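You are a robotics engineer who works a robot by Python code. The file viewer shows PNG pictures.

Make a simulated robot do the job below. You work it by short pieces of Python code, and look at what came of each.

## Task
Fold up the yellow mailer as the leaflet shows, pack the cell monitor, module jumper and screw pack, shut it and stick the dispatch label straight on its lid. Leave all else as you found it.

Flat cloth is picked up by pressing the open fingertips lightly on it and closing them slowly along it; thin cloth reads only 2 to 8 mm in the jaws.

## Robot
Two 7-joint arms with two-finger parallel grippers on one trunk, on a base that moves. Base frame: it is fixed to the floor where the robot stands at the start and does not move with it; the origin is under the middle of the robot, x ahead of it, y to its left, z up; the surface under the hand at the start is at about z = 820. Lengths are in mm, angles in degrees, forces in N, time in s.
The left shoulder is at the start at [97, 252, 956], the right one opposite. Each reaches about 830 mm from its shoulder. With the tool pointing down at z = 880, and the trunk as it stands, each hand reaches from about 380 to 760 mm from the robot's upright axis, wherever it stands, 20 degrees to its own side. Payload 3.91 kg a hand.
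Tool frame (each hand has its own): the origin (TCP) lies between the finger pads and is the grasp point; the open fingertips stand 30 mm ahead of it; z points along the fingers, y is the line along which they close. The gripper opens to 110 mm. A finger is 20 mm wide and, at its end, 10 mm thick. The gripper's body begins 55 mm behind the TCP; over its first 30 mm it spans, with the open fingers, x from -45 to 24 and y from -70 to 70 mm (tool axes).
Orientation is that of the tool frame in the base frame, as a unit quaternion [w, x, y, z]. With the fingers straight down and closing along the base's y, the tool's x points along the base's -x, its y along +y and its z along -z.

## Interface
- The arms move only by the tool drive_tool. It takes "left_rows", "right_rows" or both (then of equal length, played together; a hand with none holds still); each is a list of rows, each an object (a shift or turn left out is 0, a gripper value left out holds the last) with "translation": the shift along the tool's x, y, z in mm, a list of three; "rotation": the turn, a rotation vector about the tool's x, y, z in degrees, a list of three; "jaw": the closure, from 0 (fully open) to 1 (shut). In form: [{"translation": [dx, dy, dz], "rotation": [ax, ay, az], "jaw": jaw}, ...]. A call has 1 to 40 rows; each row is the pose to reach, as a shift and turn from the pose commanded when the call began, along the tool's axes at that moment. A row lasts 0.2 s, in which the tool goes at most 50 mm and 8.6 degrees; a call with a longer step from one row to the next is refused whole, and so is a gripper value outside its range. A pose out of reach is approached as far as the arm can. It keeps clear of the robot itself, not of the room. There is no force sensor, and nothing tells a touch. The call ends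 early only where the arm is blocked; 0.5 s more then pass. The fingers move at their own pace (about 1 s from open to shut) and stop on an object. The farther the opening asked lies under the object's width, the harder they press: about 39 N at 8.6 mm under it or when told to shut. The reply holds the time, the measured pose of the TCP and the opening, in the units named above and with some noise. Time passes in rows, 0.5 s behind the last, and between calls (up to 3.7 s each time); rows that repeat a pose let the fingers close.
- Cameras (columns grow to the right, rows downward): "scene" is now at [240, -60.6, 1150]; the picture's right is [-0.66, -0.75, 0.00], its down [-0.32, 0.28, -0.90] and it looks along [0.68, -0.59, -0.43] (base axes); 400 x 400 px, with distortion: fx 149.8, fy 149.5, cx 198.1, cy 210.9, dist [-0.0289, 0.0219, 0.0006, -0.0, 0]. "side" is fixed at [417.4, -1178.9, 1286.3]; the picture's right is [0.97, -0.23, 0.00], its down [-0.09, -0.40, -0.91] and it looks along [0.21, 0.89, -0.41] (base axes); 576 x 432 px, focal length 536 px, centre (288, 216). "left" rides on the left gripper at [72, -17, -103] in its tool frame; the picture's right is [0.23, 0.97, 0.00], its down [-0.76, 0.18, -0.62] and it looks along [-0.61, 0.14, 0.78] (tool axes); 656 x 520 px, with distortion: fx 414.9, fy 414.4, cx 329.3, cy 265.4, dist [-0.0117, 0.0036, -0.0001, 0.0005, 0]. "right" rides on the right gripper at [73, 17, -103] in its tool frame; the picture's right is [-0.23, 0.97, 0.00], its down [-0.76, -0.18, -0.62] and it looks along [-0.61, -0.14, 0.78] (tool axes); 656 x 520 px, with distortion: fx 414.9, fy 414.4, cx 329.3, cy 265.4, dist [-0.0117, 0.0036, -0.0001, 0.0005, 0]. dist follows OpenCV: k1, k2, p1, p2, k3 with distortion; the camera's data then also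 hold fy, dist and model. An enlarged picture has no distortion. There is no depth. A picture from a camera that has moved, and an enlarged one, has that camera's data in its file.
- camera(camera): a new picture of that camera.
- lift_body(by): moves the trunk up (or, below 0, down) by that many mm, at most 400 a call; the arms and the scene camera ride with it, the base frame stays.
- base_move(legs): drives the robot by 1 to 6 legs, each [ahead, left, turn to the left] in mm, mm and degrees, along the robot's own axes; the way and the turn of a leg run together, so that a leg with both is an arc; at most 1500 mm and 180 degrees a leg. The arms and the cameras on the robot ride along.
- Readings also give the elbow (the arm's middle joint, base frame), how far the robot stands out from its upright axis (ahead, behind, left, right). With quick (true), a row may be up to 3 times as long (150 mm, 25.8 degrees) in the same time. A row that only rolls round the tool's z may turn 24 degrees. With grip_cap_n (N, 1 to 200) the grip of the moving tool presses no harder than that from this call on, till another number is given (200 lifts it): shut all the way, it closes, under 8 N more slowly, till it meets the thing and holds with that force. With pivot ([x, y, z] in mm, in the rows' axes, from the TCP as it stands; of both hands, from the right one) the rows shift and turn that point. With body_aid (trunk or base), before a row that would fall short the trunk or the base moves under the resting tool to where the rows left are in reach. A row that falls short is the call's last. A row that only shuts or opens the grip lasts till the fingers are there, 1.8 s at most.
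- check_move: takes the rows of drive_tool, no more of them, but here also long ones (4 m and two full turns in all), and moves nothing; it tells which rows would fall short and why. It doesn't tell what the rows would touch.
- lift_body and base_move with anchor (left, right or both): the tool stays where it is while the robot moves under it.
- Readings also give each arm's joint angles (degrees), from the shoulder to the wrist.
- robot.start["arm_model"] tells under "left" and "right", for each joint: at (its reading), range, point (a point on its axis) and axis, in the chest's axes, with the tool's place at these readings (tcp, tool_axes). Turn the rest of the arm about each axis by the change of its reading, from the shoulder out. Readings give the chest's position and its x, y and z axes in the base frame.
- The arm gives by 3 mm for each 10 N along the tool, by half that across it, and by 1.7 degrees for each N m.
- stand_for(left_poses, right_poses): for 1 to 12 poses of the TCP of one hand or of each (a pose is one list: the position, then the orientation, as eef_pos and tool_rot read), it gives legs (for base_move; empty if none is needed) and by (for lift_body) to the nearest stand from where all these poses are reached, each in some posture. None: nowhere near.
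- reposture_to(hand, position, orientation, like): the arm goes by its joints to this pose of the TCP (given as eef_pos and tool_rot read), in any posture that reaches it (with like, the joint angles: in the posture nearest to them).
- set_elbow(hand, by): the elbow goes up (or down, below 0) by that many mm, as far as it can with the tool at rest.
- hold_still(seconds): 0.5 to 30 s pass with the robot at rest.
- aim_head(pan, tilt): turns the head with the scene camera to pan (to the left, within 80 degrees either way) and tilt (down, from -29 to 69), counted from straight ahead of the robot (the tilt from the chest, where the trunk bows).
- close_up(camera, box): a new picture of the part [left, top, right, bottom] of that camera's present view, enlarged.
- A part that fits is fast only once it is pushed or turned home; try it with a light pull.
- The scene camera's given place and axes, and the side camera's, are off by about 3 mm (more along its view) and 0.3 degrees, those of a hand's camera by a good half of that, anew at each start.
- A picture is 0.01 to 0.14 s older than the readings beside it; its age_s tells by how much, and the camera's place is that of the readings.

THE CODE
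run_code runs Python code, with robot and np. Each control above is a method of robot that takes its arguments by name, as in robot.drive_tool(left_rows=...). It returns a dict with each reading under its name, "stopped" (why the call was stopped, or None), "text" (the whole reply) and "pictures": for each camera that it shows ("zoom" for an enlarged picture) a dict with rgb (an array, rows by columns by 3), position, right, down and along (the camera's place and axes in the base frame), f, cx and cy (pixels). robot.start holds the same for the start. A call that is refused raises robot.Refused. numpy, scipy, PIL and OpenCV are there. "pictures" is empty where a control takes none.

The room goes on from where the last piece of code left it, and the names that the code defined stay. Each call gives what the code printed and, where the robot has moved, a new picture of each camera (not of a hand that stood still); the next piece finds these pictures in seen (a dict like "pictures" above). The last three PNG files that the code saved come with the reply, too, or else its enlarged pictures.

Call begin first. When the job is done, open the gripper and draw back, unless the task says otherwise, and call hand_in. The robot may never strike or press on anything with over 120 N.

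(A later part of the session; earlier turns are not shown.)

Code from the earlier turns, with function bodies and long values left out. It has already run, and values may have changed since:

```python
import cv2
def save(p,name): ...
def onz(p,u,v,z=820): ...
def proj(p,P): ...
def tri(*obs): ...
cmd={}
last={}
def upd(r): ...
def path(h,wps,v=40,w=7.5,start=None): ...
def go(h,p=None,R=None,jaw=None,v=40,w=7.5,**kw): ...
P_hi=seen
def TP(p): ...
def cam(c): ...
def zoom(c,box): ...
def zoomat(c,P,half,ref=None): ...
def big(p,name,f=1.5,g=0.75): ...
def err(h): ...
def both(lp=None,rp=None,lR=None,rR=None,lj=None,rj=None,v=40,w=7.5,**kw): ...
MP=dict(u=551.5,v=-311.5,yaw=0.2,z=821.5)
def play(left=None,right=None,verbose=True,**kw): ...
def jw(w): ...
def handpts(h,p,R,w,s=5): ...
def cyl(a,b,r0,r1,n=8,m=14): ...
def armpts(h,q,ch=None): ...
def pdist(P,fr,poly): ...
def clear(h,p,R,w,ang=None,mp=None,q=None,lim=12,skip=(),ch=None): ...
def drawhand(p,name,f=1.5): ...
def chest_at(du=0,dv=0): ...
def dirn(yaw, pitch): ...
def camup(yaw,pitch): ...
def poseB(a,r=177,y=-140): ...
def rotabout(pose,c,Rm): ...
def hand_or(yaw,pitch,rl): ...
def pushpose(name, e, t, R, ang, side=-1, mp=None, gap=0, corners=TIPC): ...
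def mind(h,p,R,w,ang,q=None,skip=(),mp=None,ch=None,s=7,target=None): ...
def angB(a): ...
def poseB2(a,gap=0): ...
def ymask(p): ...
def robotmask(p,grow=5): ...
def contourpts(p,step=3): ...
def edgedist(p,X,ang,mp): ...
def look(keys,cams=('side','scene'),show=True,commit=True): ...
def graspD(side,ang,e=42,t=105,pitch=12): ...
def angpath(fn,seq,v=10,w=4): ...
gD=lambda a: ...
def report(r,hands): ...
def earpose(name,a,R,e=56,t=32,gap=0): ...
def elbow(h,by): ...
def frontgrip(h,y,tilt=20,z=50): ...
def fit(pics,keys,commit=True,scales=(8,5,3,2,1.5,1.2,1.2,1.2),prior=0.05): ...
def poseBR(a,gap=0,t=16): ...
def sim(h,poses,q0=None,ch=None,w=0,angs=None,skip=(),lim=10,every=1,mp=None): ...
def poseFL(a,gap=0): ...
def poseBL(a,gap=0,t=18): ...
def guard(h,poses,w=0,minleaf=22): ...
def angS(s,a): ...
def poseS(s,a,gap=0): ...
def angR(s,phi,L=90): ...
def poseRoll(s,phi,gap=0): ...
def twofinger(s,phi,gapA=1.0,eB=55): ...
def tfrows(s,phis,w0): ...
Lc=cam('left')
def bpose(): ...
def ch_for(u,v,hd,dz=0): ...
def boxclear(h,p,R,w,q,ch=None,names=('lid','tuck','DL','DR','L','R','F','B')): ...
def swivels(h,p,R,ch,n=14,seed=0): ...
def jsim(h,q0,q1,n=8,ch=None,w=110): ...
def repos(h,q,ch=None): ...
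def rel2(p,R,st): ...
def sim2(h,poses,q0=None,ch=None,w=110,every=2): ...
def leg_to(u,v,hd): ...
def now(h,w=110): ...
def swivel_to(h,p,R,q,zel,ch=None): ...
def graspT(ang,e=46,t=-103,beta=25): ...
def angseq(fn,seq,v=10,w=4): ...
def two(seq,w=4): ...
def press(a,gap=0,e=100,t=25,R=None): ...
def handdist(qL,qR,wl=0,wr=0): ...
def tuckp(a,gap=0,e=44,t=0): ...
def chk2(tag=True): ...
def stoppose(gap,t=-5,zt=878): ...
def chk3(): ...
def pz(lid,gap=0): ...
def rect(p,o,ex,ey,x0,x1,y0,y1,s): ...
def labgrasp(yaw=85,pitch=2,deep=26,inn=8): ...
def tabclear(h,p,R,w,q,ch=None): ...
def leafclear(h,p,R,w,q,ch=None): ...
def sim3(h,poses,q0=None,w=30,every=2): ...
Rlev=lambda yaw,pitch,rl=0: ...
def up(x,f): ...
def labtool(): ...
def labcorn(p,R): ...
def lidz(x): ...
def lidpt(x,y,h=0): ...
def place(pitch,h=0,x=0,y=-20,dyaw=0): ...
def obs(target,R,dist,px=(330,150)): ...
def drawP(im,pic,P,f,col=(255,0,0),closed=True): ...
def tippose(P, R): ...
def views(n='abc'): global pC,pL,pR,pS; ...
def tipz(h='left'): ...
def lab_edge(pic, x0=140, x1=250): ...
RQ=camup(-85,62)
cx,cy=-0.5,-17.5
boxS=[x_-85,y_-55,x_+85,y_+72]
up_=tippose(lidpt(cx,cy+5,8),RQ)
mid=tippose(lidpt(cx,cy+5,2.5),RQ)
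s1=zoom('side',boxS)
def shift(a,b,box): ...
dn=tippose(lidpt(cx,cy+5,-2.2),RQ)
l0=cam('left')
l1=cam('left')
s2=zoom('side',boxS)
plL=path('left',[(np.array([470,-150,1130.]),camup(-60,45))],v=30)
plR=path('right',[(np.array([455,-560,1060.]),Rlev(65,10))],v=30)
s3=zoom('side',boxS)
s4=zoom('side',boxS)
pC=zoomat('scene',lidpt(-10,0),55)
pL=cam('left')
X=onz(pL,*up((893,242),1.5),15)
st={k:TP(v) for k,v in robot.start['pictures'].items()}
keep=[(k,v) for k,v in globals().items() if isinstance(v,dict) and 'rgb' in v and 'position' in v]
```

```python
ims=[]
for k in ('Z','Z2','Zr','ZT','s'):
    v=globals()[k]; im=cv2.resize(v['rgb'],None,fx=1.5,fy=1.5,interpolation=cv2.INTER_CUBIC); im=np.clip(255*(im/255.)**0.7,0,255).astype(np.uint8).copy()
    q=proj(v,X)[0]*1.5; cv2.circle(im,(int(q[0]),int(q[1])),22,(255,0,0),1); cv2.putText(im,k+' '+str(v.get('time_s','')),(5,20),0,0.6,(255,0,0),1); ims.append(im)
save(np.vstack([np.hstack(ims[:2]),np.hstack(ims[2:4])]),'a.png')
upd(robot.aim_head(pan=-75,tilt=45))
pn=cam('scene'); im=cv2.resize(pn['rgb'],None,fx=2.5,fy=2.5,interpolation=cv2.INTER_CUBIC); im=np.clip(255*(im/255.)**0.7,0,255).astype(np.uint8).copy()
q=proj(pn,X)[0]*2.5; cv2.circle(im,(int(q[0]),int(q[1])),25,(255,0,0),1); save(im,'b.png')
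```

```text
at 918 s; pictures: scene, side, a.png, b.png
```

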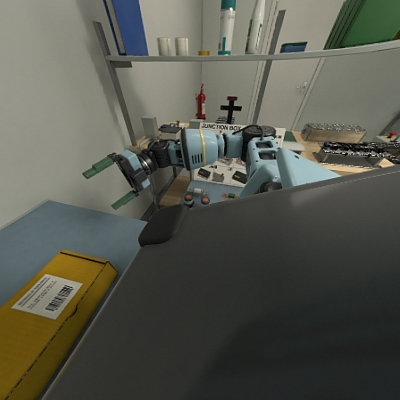

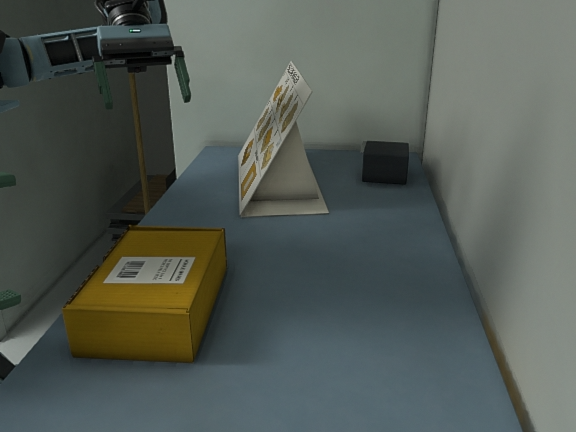

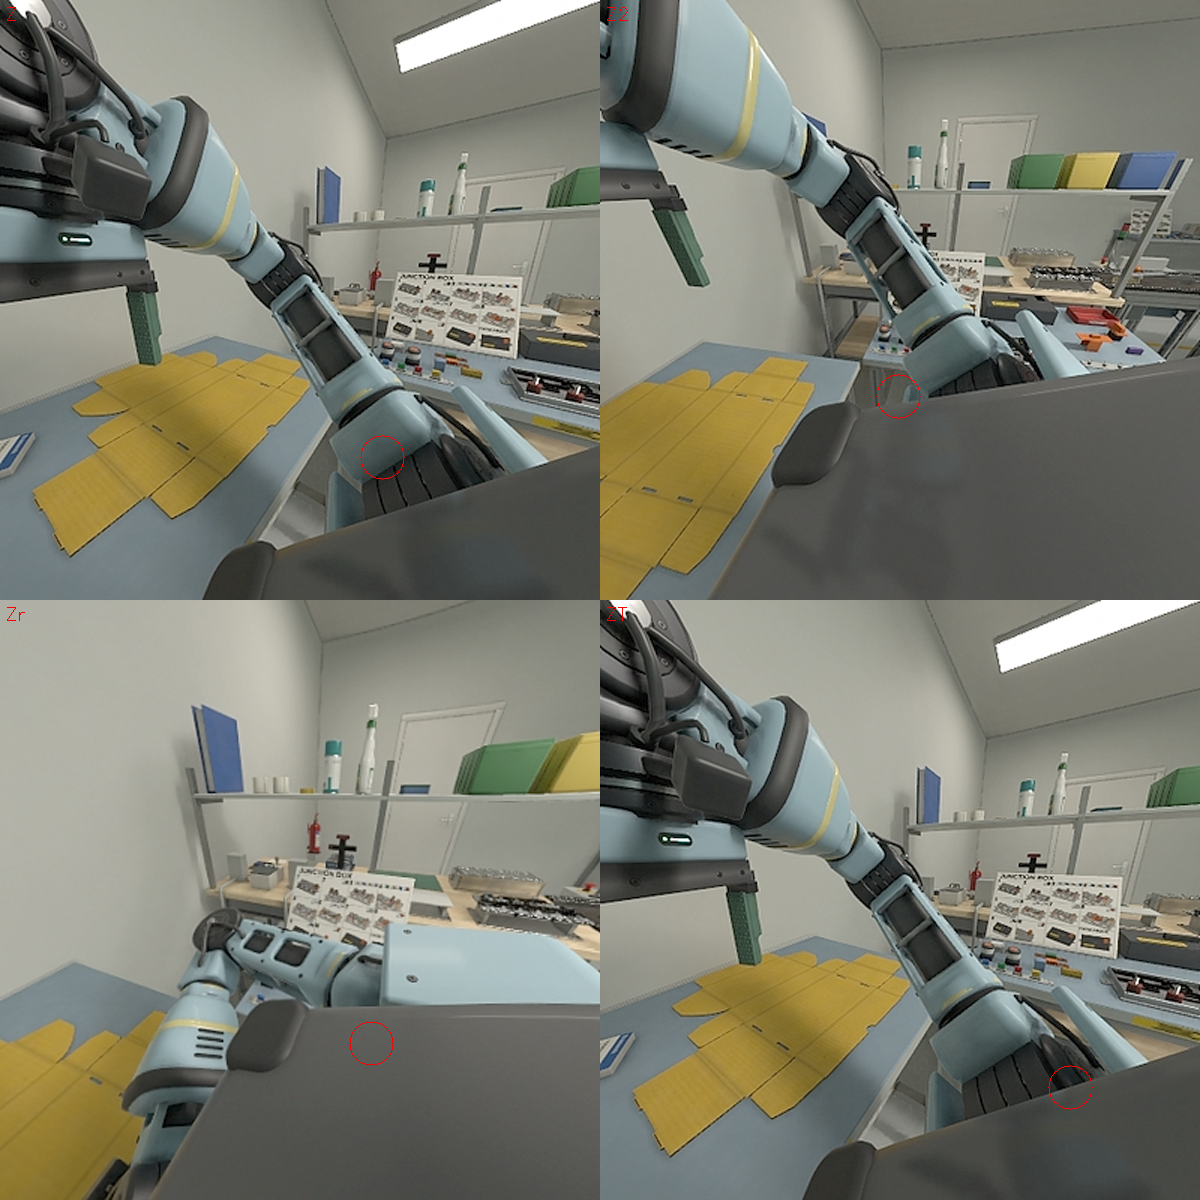

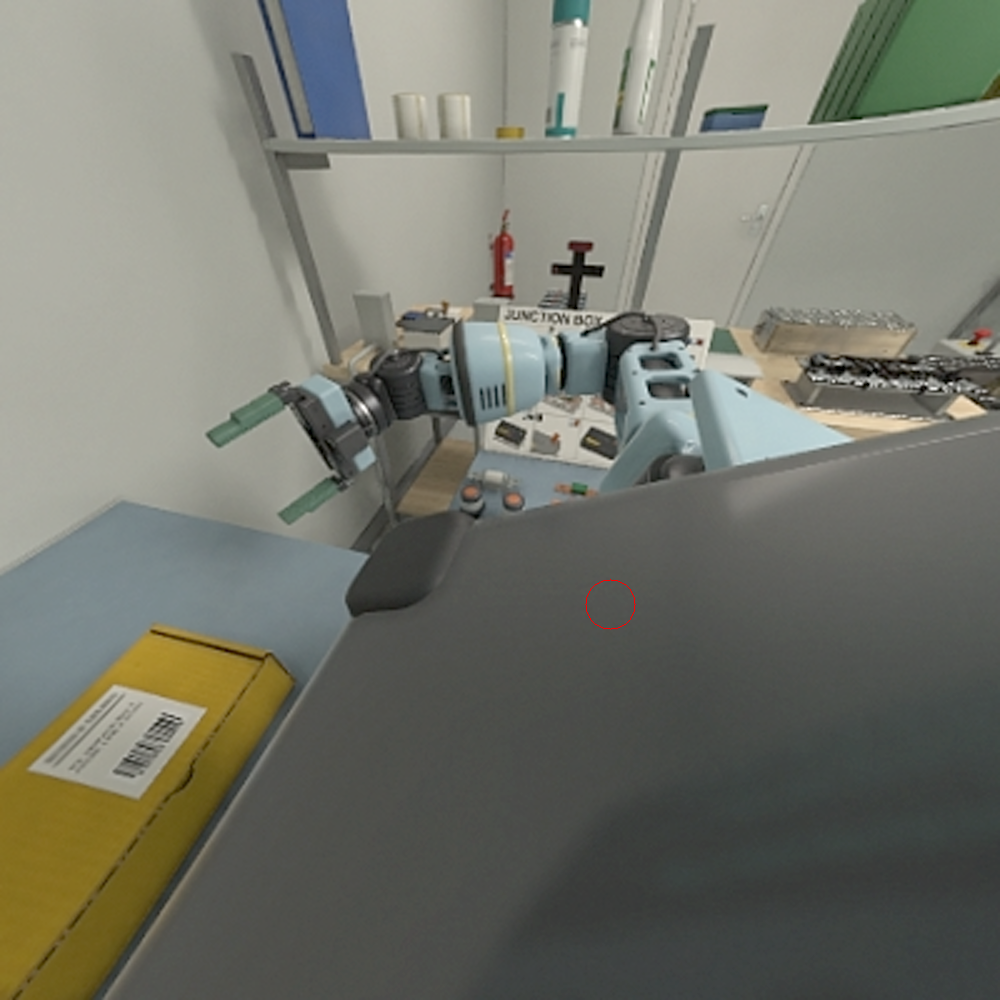

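```python
big(Lc,'a.png',1.6)
ims=[]
for k,b in (('Z',(235,170,400,300)),('ZT',(235,170,400,300)),('Z2',(165,160,400,270))):
    v=globals()[k]['rgb'][b[1]:b[3],b[0]:b[2]]; f=1100/v.shape[1]
    ims.append(np.clip(255*(cv2.resize(v,(1100,int(v.shape[0]*f)),interpolation=cv2.INTER_CUBIC)/255.)**0.8,0,255).astype(np.uint8))
save(ims[0],'b.png'); save(np.vstack(ims[1:]),'c.png')
# which kept pictures see the side bench's top?
def allpics():
    out=[]
    def rec(nm,v,d):
        if isinstance(v,dict):
            if 'rgb' in v and 'position' in v: out.append((nm,v)); return
            if d<3:
                for k,x in list(v.items())[:60]: rec(nm+'[%r]'%(k,),x,d+1)
        elif isinstance(v,(list,tuple)) and d<3 and len(v)<60:
            for i,x in enumerate(v): rec(nm+'[%d]'%i,x,d+1)
    for k,v in list(globals().items()):
        if not k.startswith('__') and k not in('keep',): rec(k,v,0)
    return out
AP=allpics(); print(len(AP))
for P,nm in ((X,'floor'),(np.array([250,-750,820.]),'bench')):
    for k,v in AP:
        if not isinstance(v['position'],np.ndarray): continue
        q=proj(v,P)[0]; h,w=v['rgb'].shape[:2]; d=(P-v['position']); 
        if d@v['along']>0.45*np.linalg.norm(d) and 0<q[0]<w and 0<q[1]<h: print(nm,k,np.round(q),np.round(v['position']),v['rgb'].shape[:2],round(v['f']))
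```

```text
73
floor seen['scene'] [203. 236.] [  22. -330. 1304.] (400, 400) 150
floor seen['left'] [500.  89.] [ 406. -274. 1256.] (520, 656) 415
floor S0['scene'] [376. 339.] [ 240.  -61. 1150.] (400, 400) 150
floor Z [255. 305.] [ 188.  -92. 1168.] (400, 400) 152
floor P_hi['scene'] [313. 325.] [ 160. -106. 1361.] (400, 400) 150
floor P_hi['right'] [ 3. 46.] [ 222. -284. 1391.] (520, 656) 415
floor Z2 [199. 265.] [  87. -126. 1353.] (400, 400) 152
floor s [337. 374.] [ 291. -344. 1354.] (400, 400) 150
floor Zr [248. 296.] [  62. -356. 1348.] (400, 400) 150
floor pL [595. 161.] [ 474. -122. 1256.] (520, 656) 415
floor ZT [314. 325.] [ 208.  -23. 1168.] (400, 400) 152
floor Lc [480.  76.] [ 498. -136. 1092.] (520, 656) 415
floor cl [480.  76.] [ 498. -136. 1092.] (520, 656) 415
floor sA [337. 374.] [ 291. -344. 1354.] (400, 400) 150
floor pn [244. 242.] [ 131. -304. 1304.] (400, 400) 150
bench seen['scene'] [136. 225.] [  22. -330. 1304.] (400, 400) 150
bench S0['scene'] [334. 237.] [ 240.  -61. 1150.] (400, 400) 150
bench Z [212. 244.] [ 188.  -92. 1168.] (400, 400) 152
bench P_hi['scene'] [269. 264.] [ 160. -106. 1361.] (400, 400) 150
bench P_hi['right'] [ 78. 173.] [ 222. -284. 1391.] (520, 656) 415
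bench Z2 [148. 242.] [  87. -126. 1353.] (400, 400) 152
bench s [288. 322.] [ 291. -344. 1354.] (400, 400) 150
bench Zr [188. 267.] [  62. -356. 1348.] (400, 400) 150
bench ZT [270. 245.] [ 208.  -23. 1168.] (400, 400) 152
bench sA [288. 322.] [ 291. -344. 1354.] (400, 400) 150
bench pn [199. 214.] [ 131. -304. 1304.] (400, 400) 150
at 918 s; pictures: a.png, b.png, c.png
```

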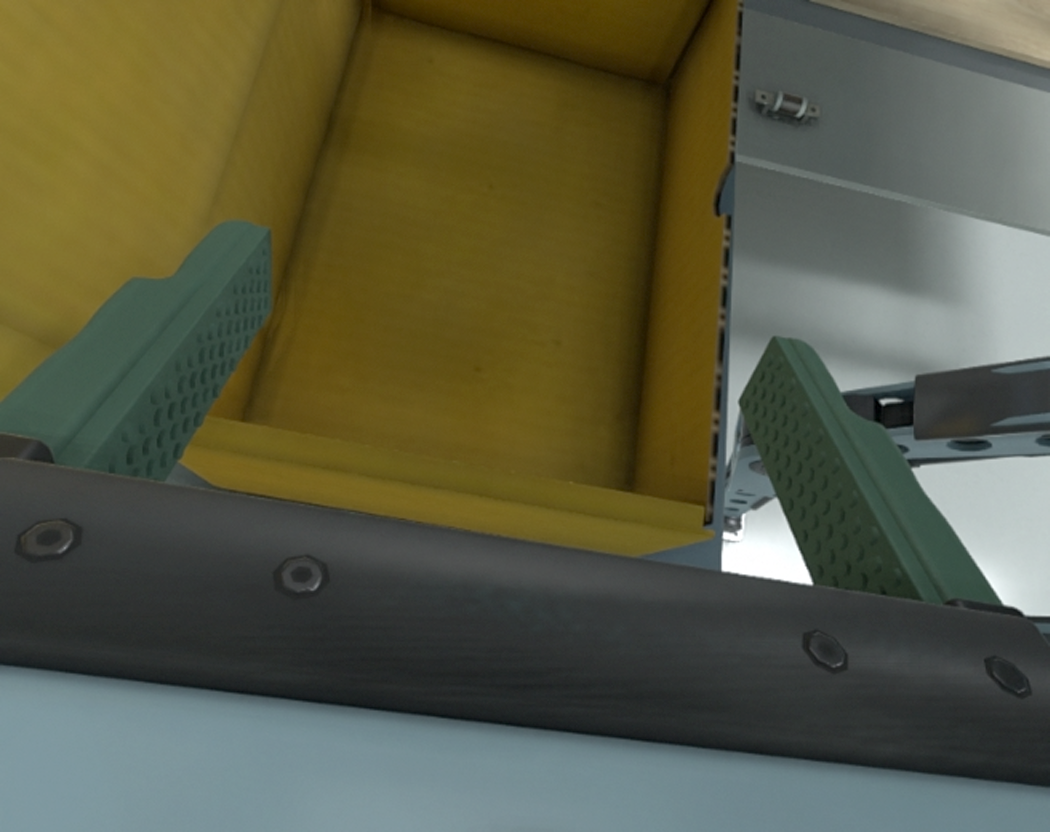

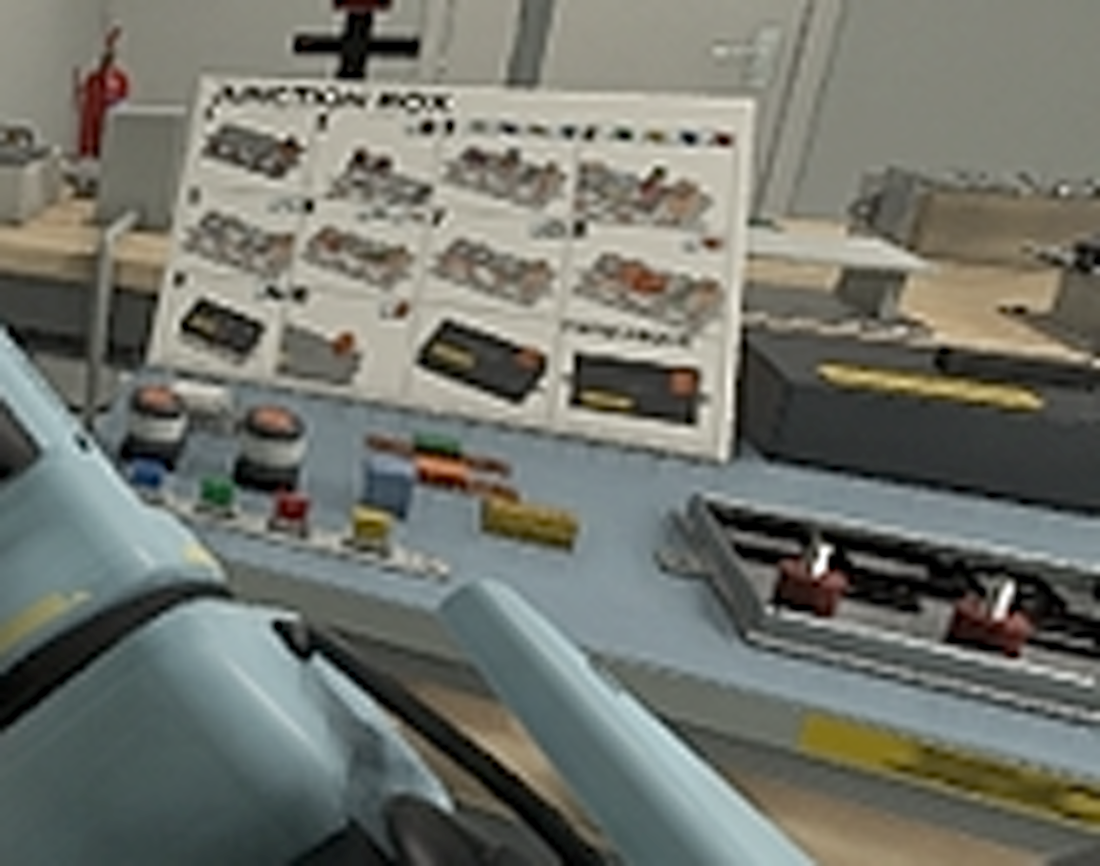

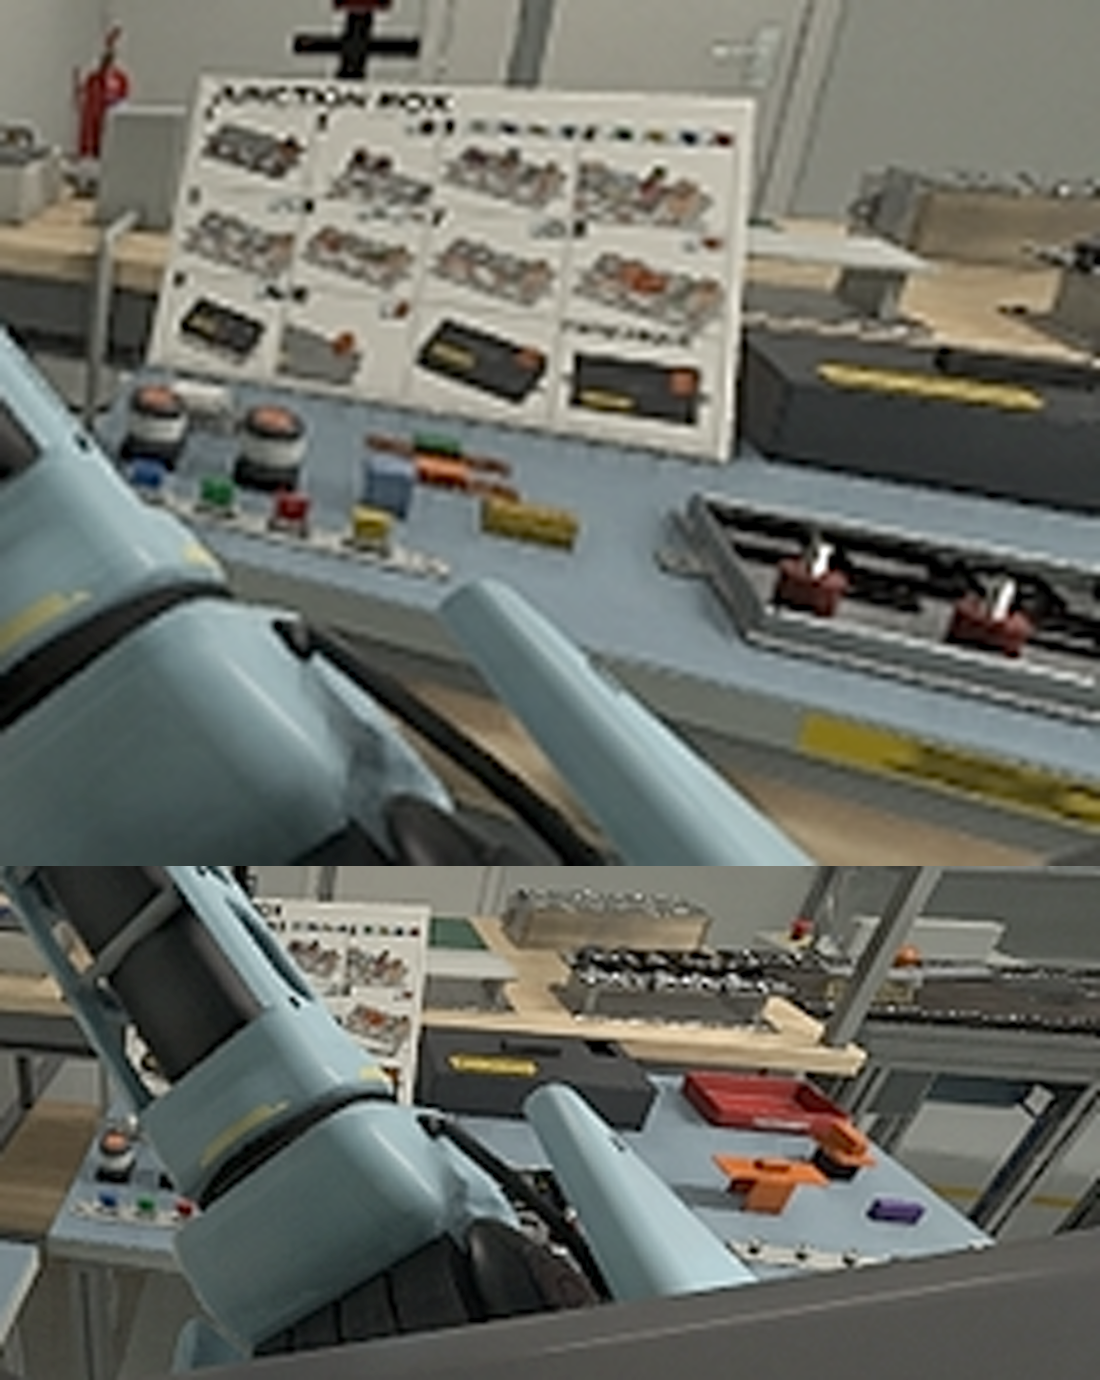

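```python
big(P_hi['right'],'a.png',1.6)
upd(robot.aim_head(pan=0,tilt=40))
RL=camup(-95,5); pl_=path('left',[(np.array([440,-170,1170.]),RL)],v=25)
qL=sim('left',pl_,w=110,every=3); print(handdist(qL,np.array(last['right_joint angles'],float),110,110))
```

```text
0 [ 466. -152. 1135.] e0 [118  46 -66 120 -86  62  13] el [ 307  248 1142] [] (262, 'f-')
3 [ 455. -160. 1150.] e0 [107  48 -58 119 -73  50  -8] el [ 295  259 1101] [] (264, 'body')
6 [ 444. -168. 1165.] e0 [ 95  45 -49 115 -56  48 -33] el [ 297  246 1051] [] (230, 'fore')
7 [ 440. -170. 1170.] e0 [ 91  42 -45 113 -51  49 -40] el [ 300  235 1032] [] (218, 'fore')
321.0
at 920 s; pictures: scene, side, a.png
```

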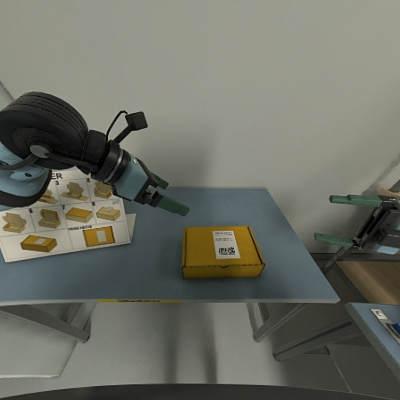

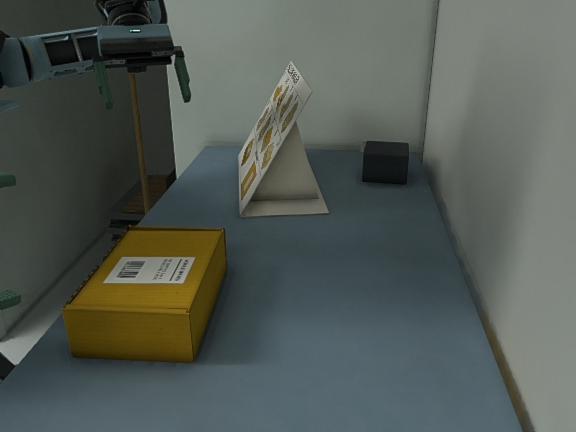

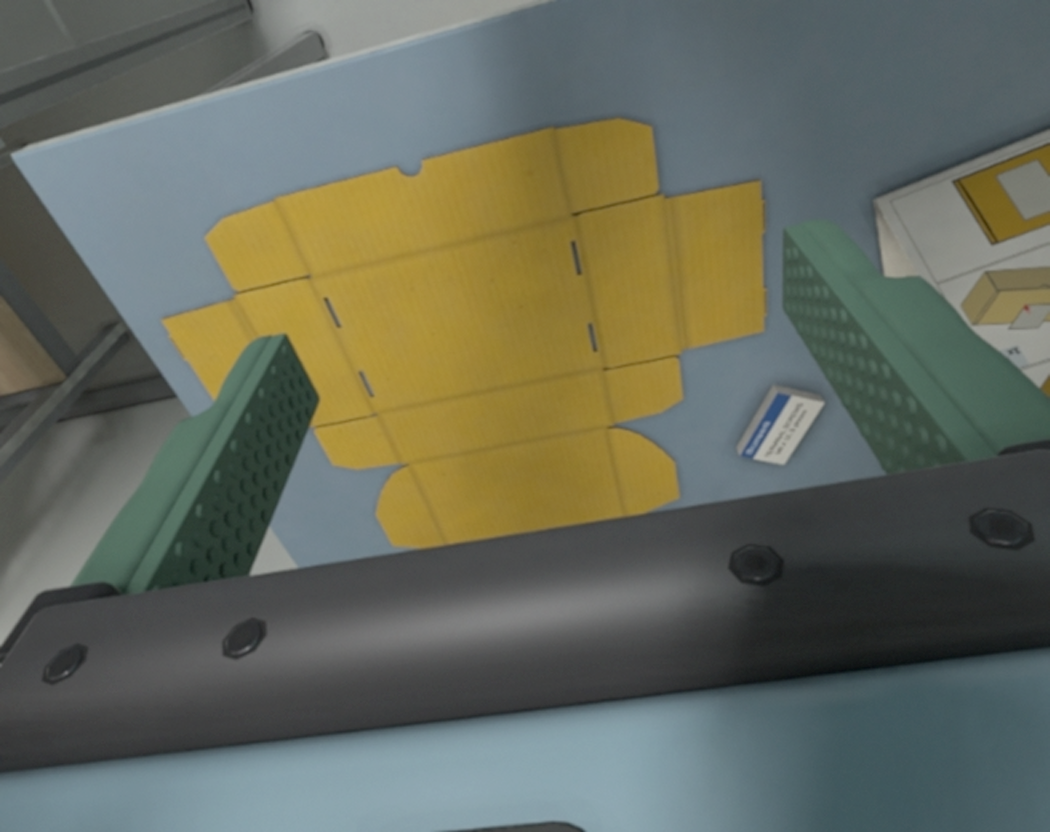

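```python
Xf,e=tri((pL,*up((893,242),1.5)),(Lc,*up((787,105),1.6))); print(Xf,e)
for k in ('right','scene'):
    v=TP(P_hi[k]); print(k,proj(v,X),proj(v,Xf))
RL=camup(-108,14); pl_=path('left',[(np.array([440,-200,1150.]),RL)],v=25)
qL=sim('left',pl_,w=110,every=3); print(handdist(qL,np.array(last['right_joint angles'],float),110,110))
play(left=pl_)
pB=cam('left'); big(pB,'a.png',1.6)
```

```text
[  55.23 -947.11  340.98] [0.5, 0.5]
right [[-136.54 -140.25]] [[ -89.74 -107.77]]
scene [[419.66 412.63]] [[379.15 378.28]]
0 [ 466. -156. 1132.] e0 [118  45 -66 118 -85  63  11] el [ 311  244 1142] [] (264, 'f-')
3 [ 455. -175. 1140.] e0 [108  44 -59 113 -68  57 -15] el [ 314  238 1102] [] (251, 'fore')
6 [ 444. -194. 1148.] e0 [ 99  37 -52 106 -53  61 -39] el [ 329  207 1059] [] (210, 'fore')
7 [ 440. -200. 1150.] e0 [ 97  33 -50 102 -49  64 -46] el [ 336  192 1046] [] (198, 'fore')
275.0
left pos [ 439.7 -201.  1149.7] err [-0.3 -1.  -0.3] ang 0.4 w 109.7 j [ 97  33 -50 102 -49  65 -46] el [ 336  191 1044]
at 923 s; pictures: scene, left, side, a.png
```

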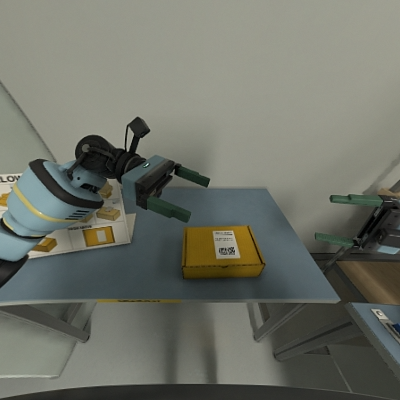

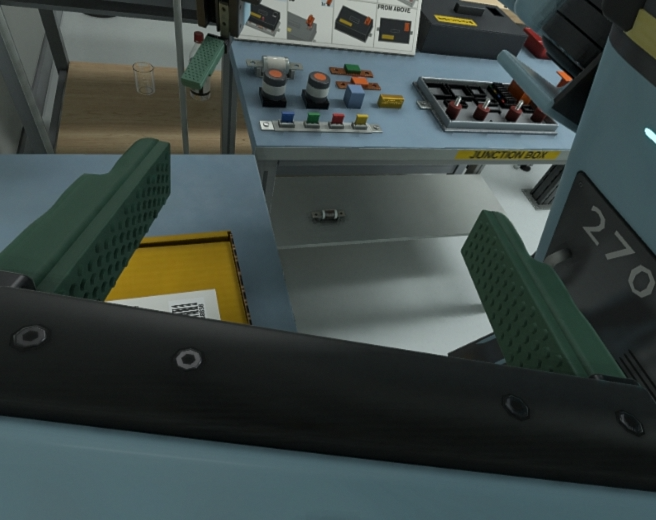

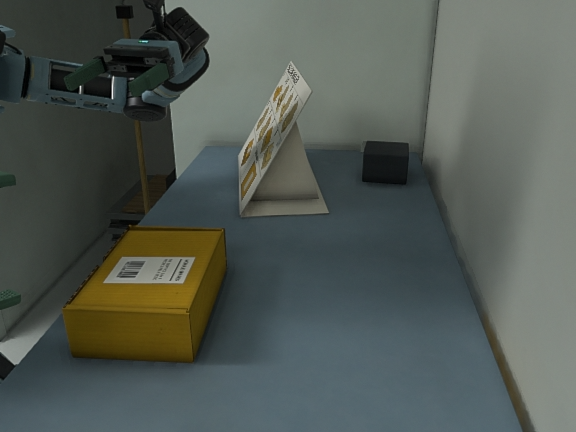

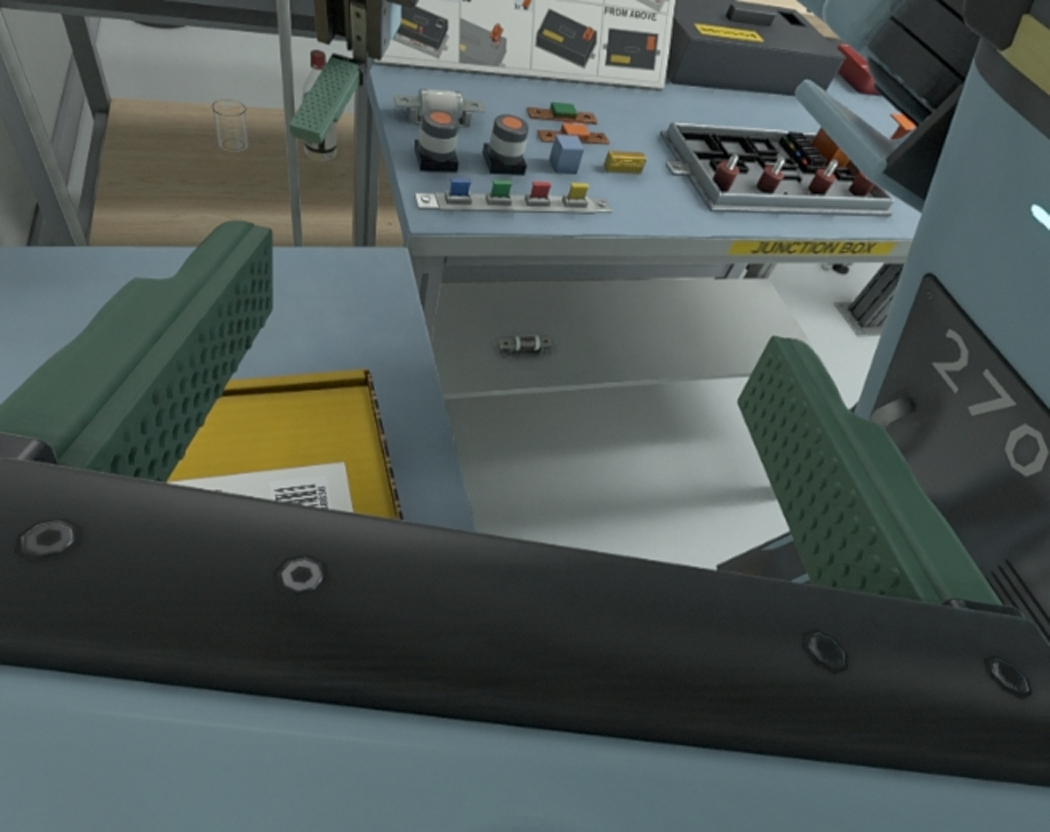

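Request:
hand_in()

```text
Handed in.
```

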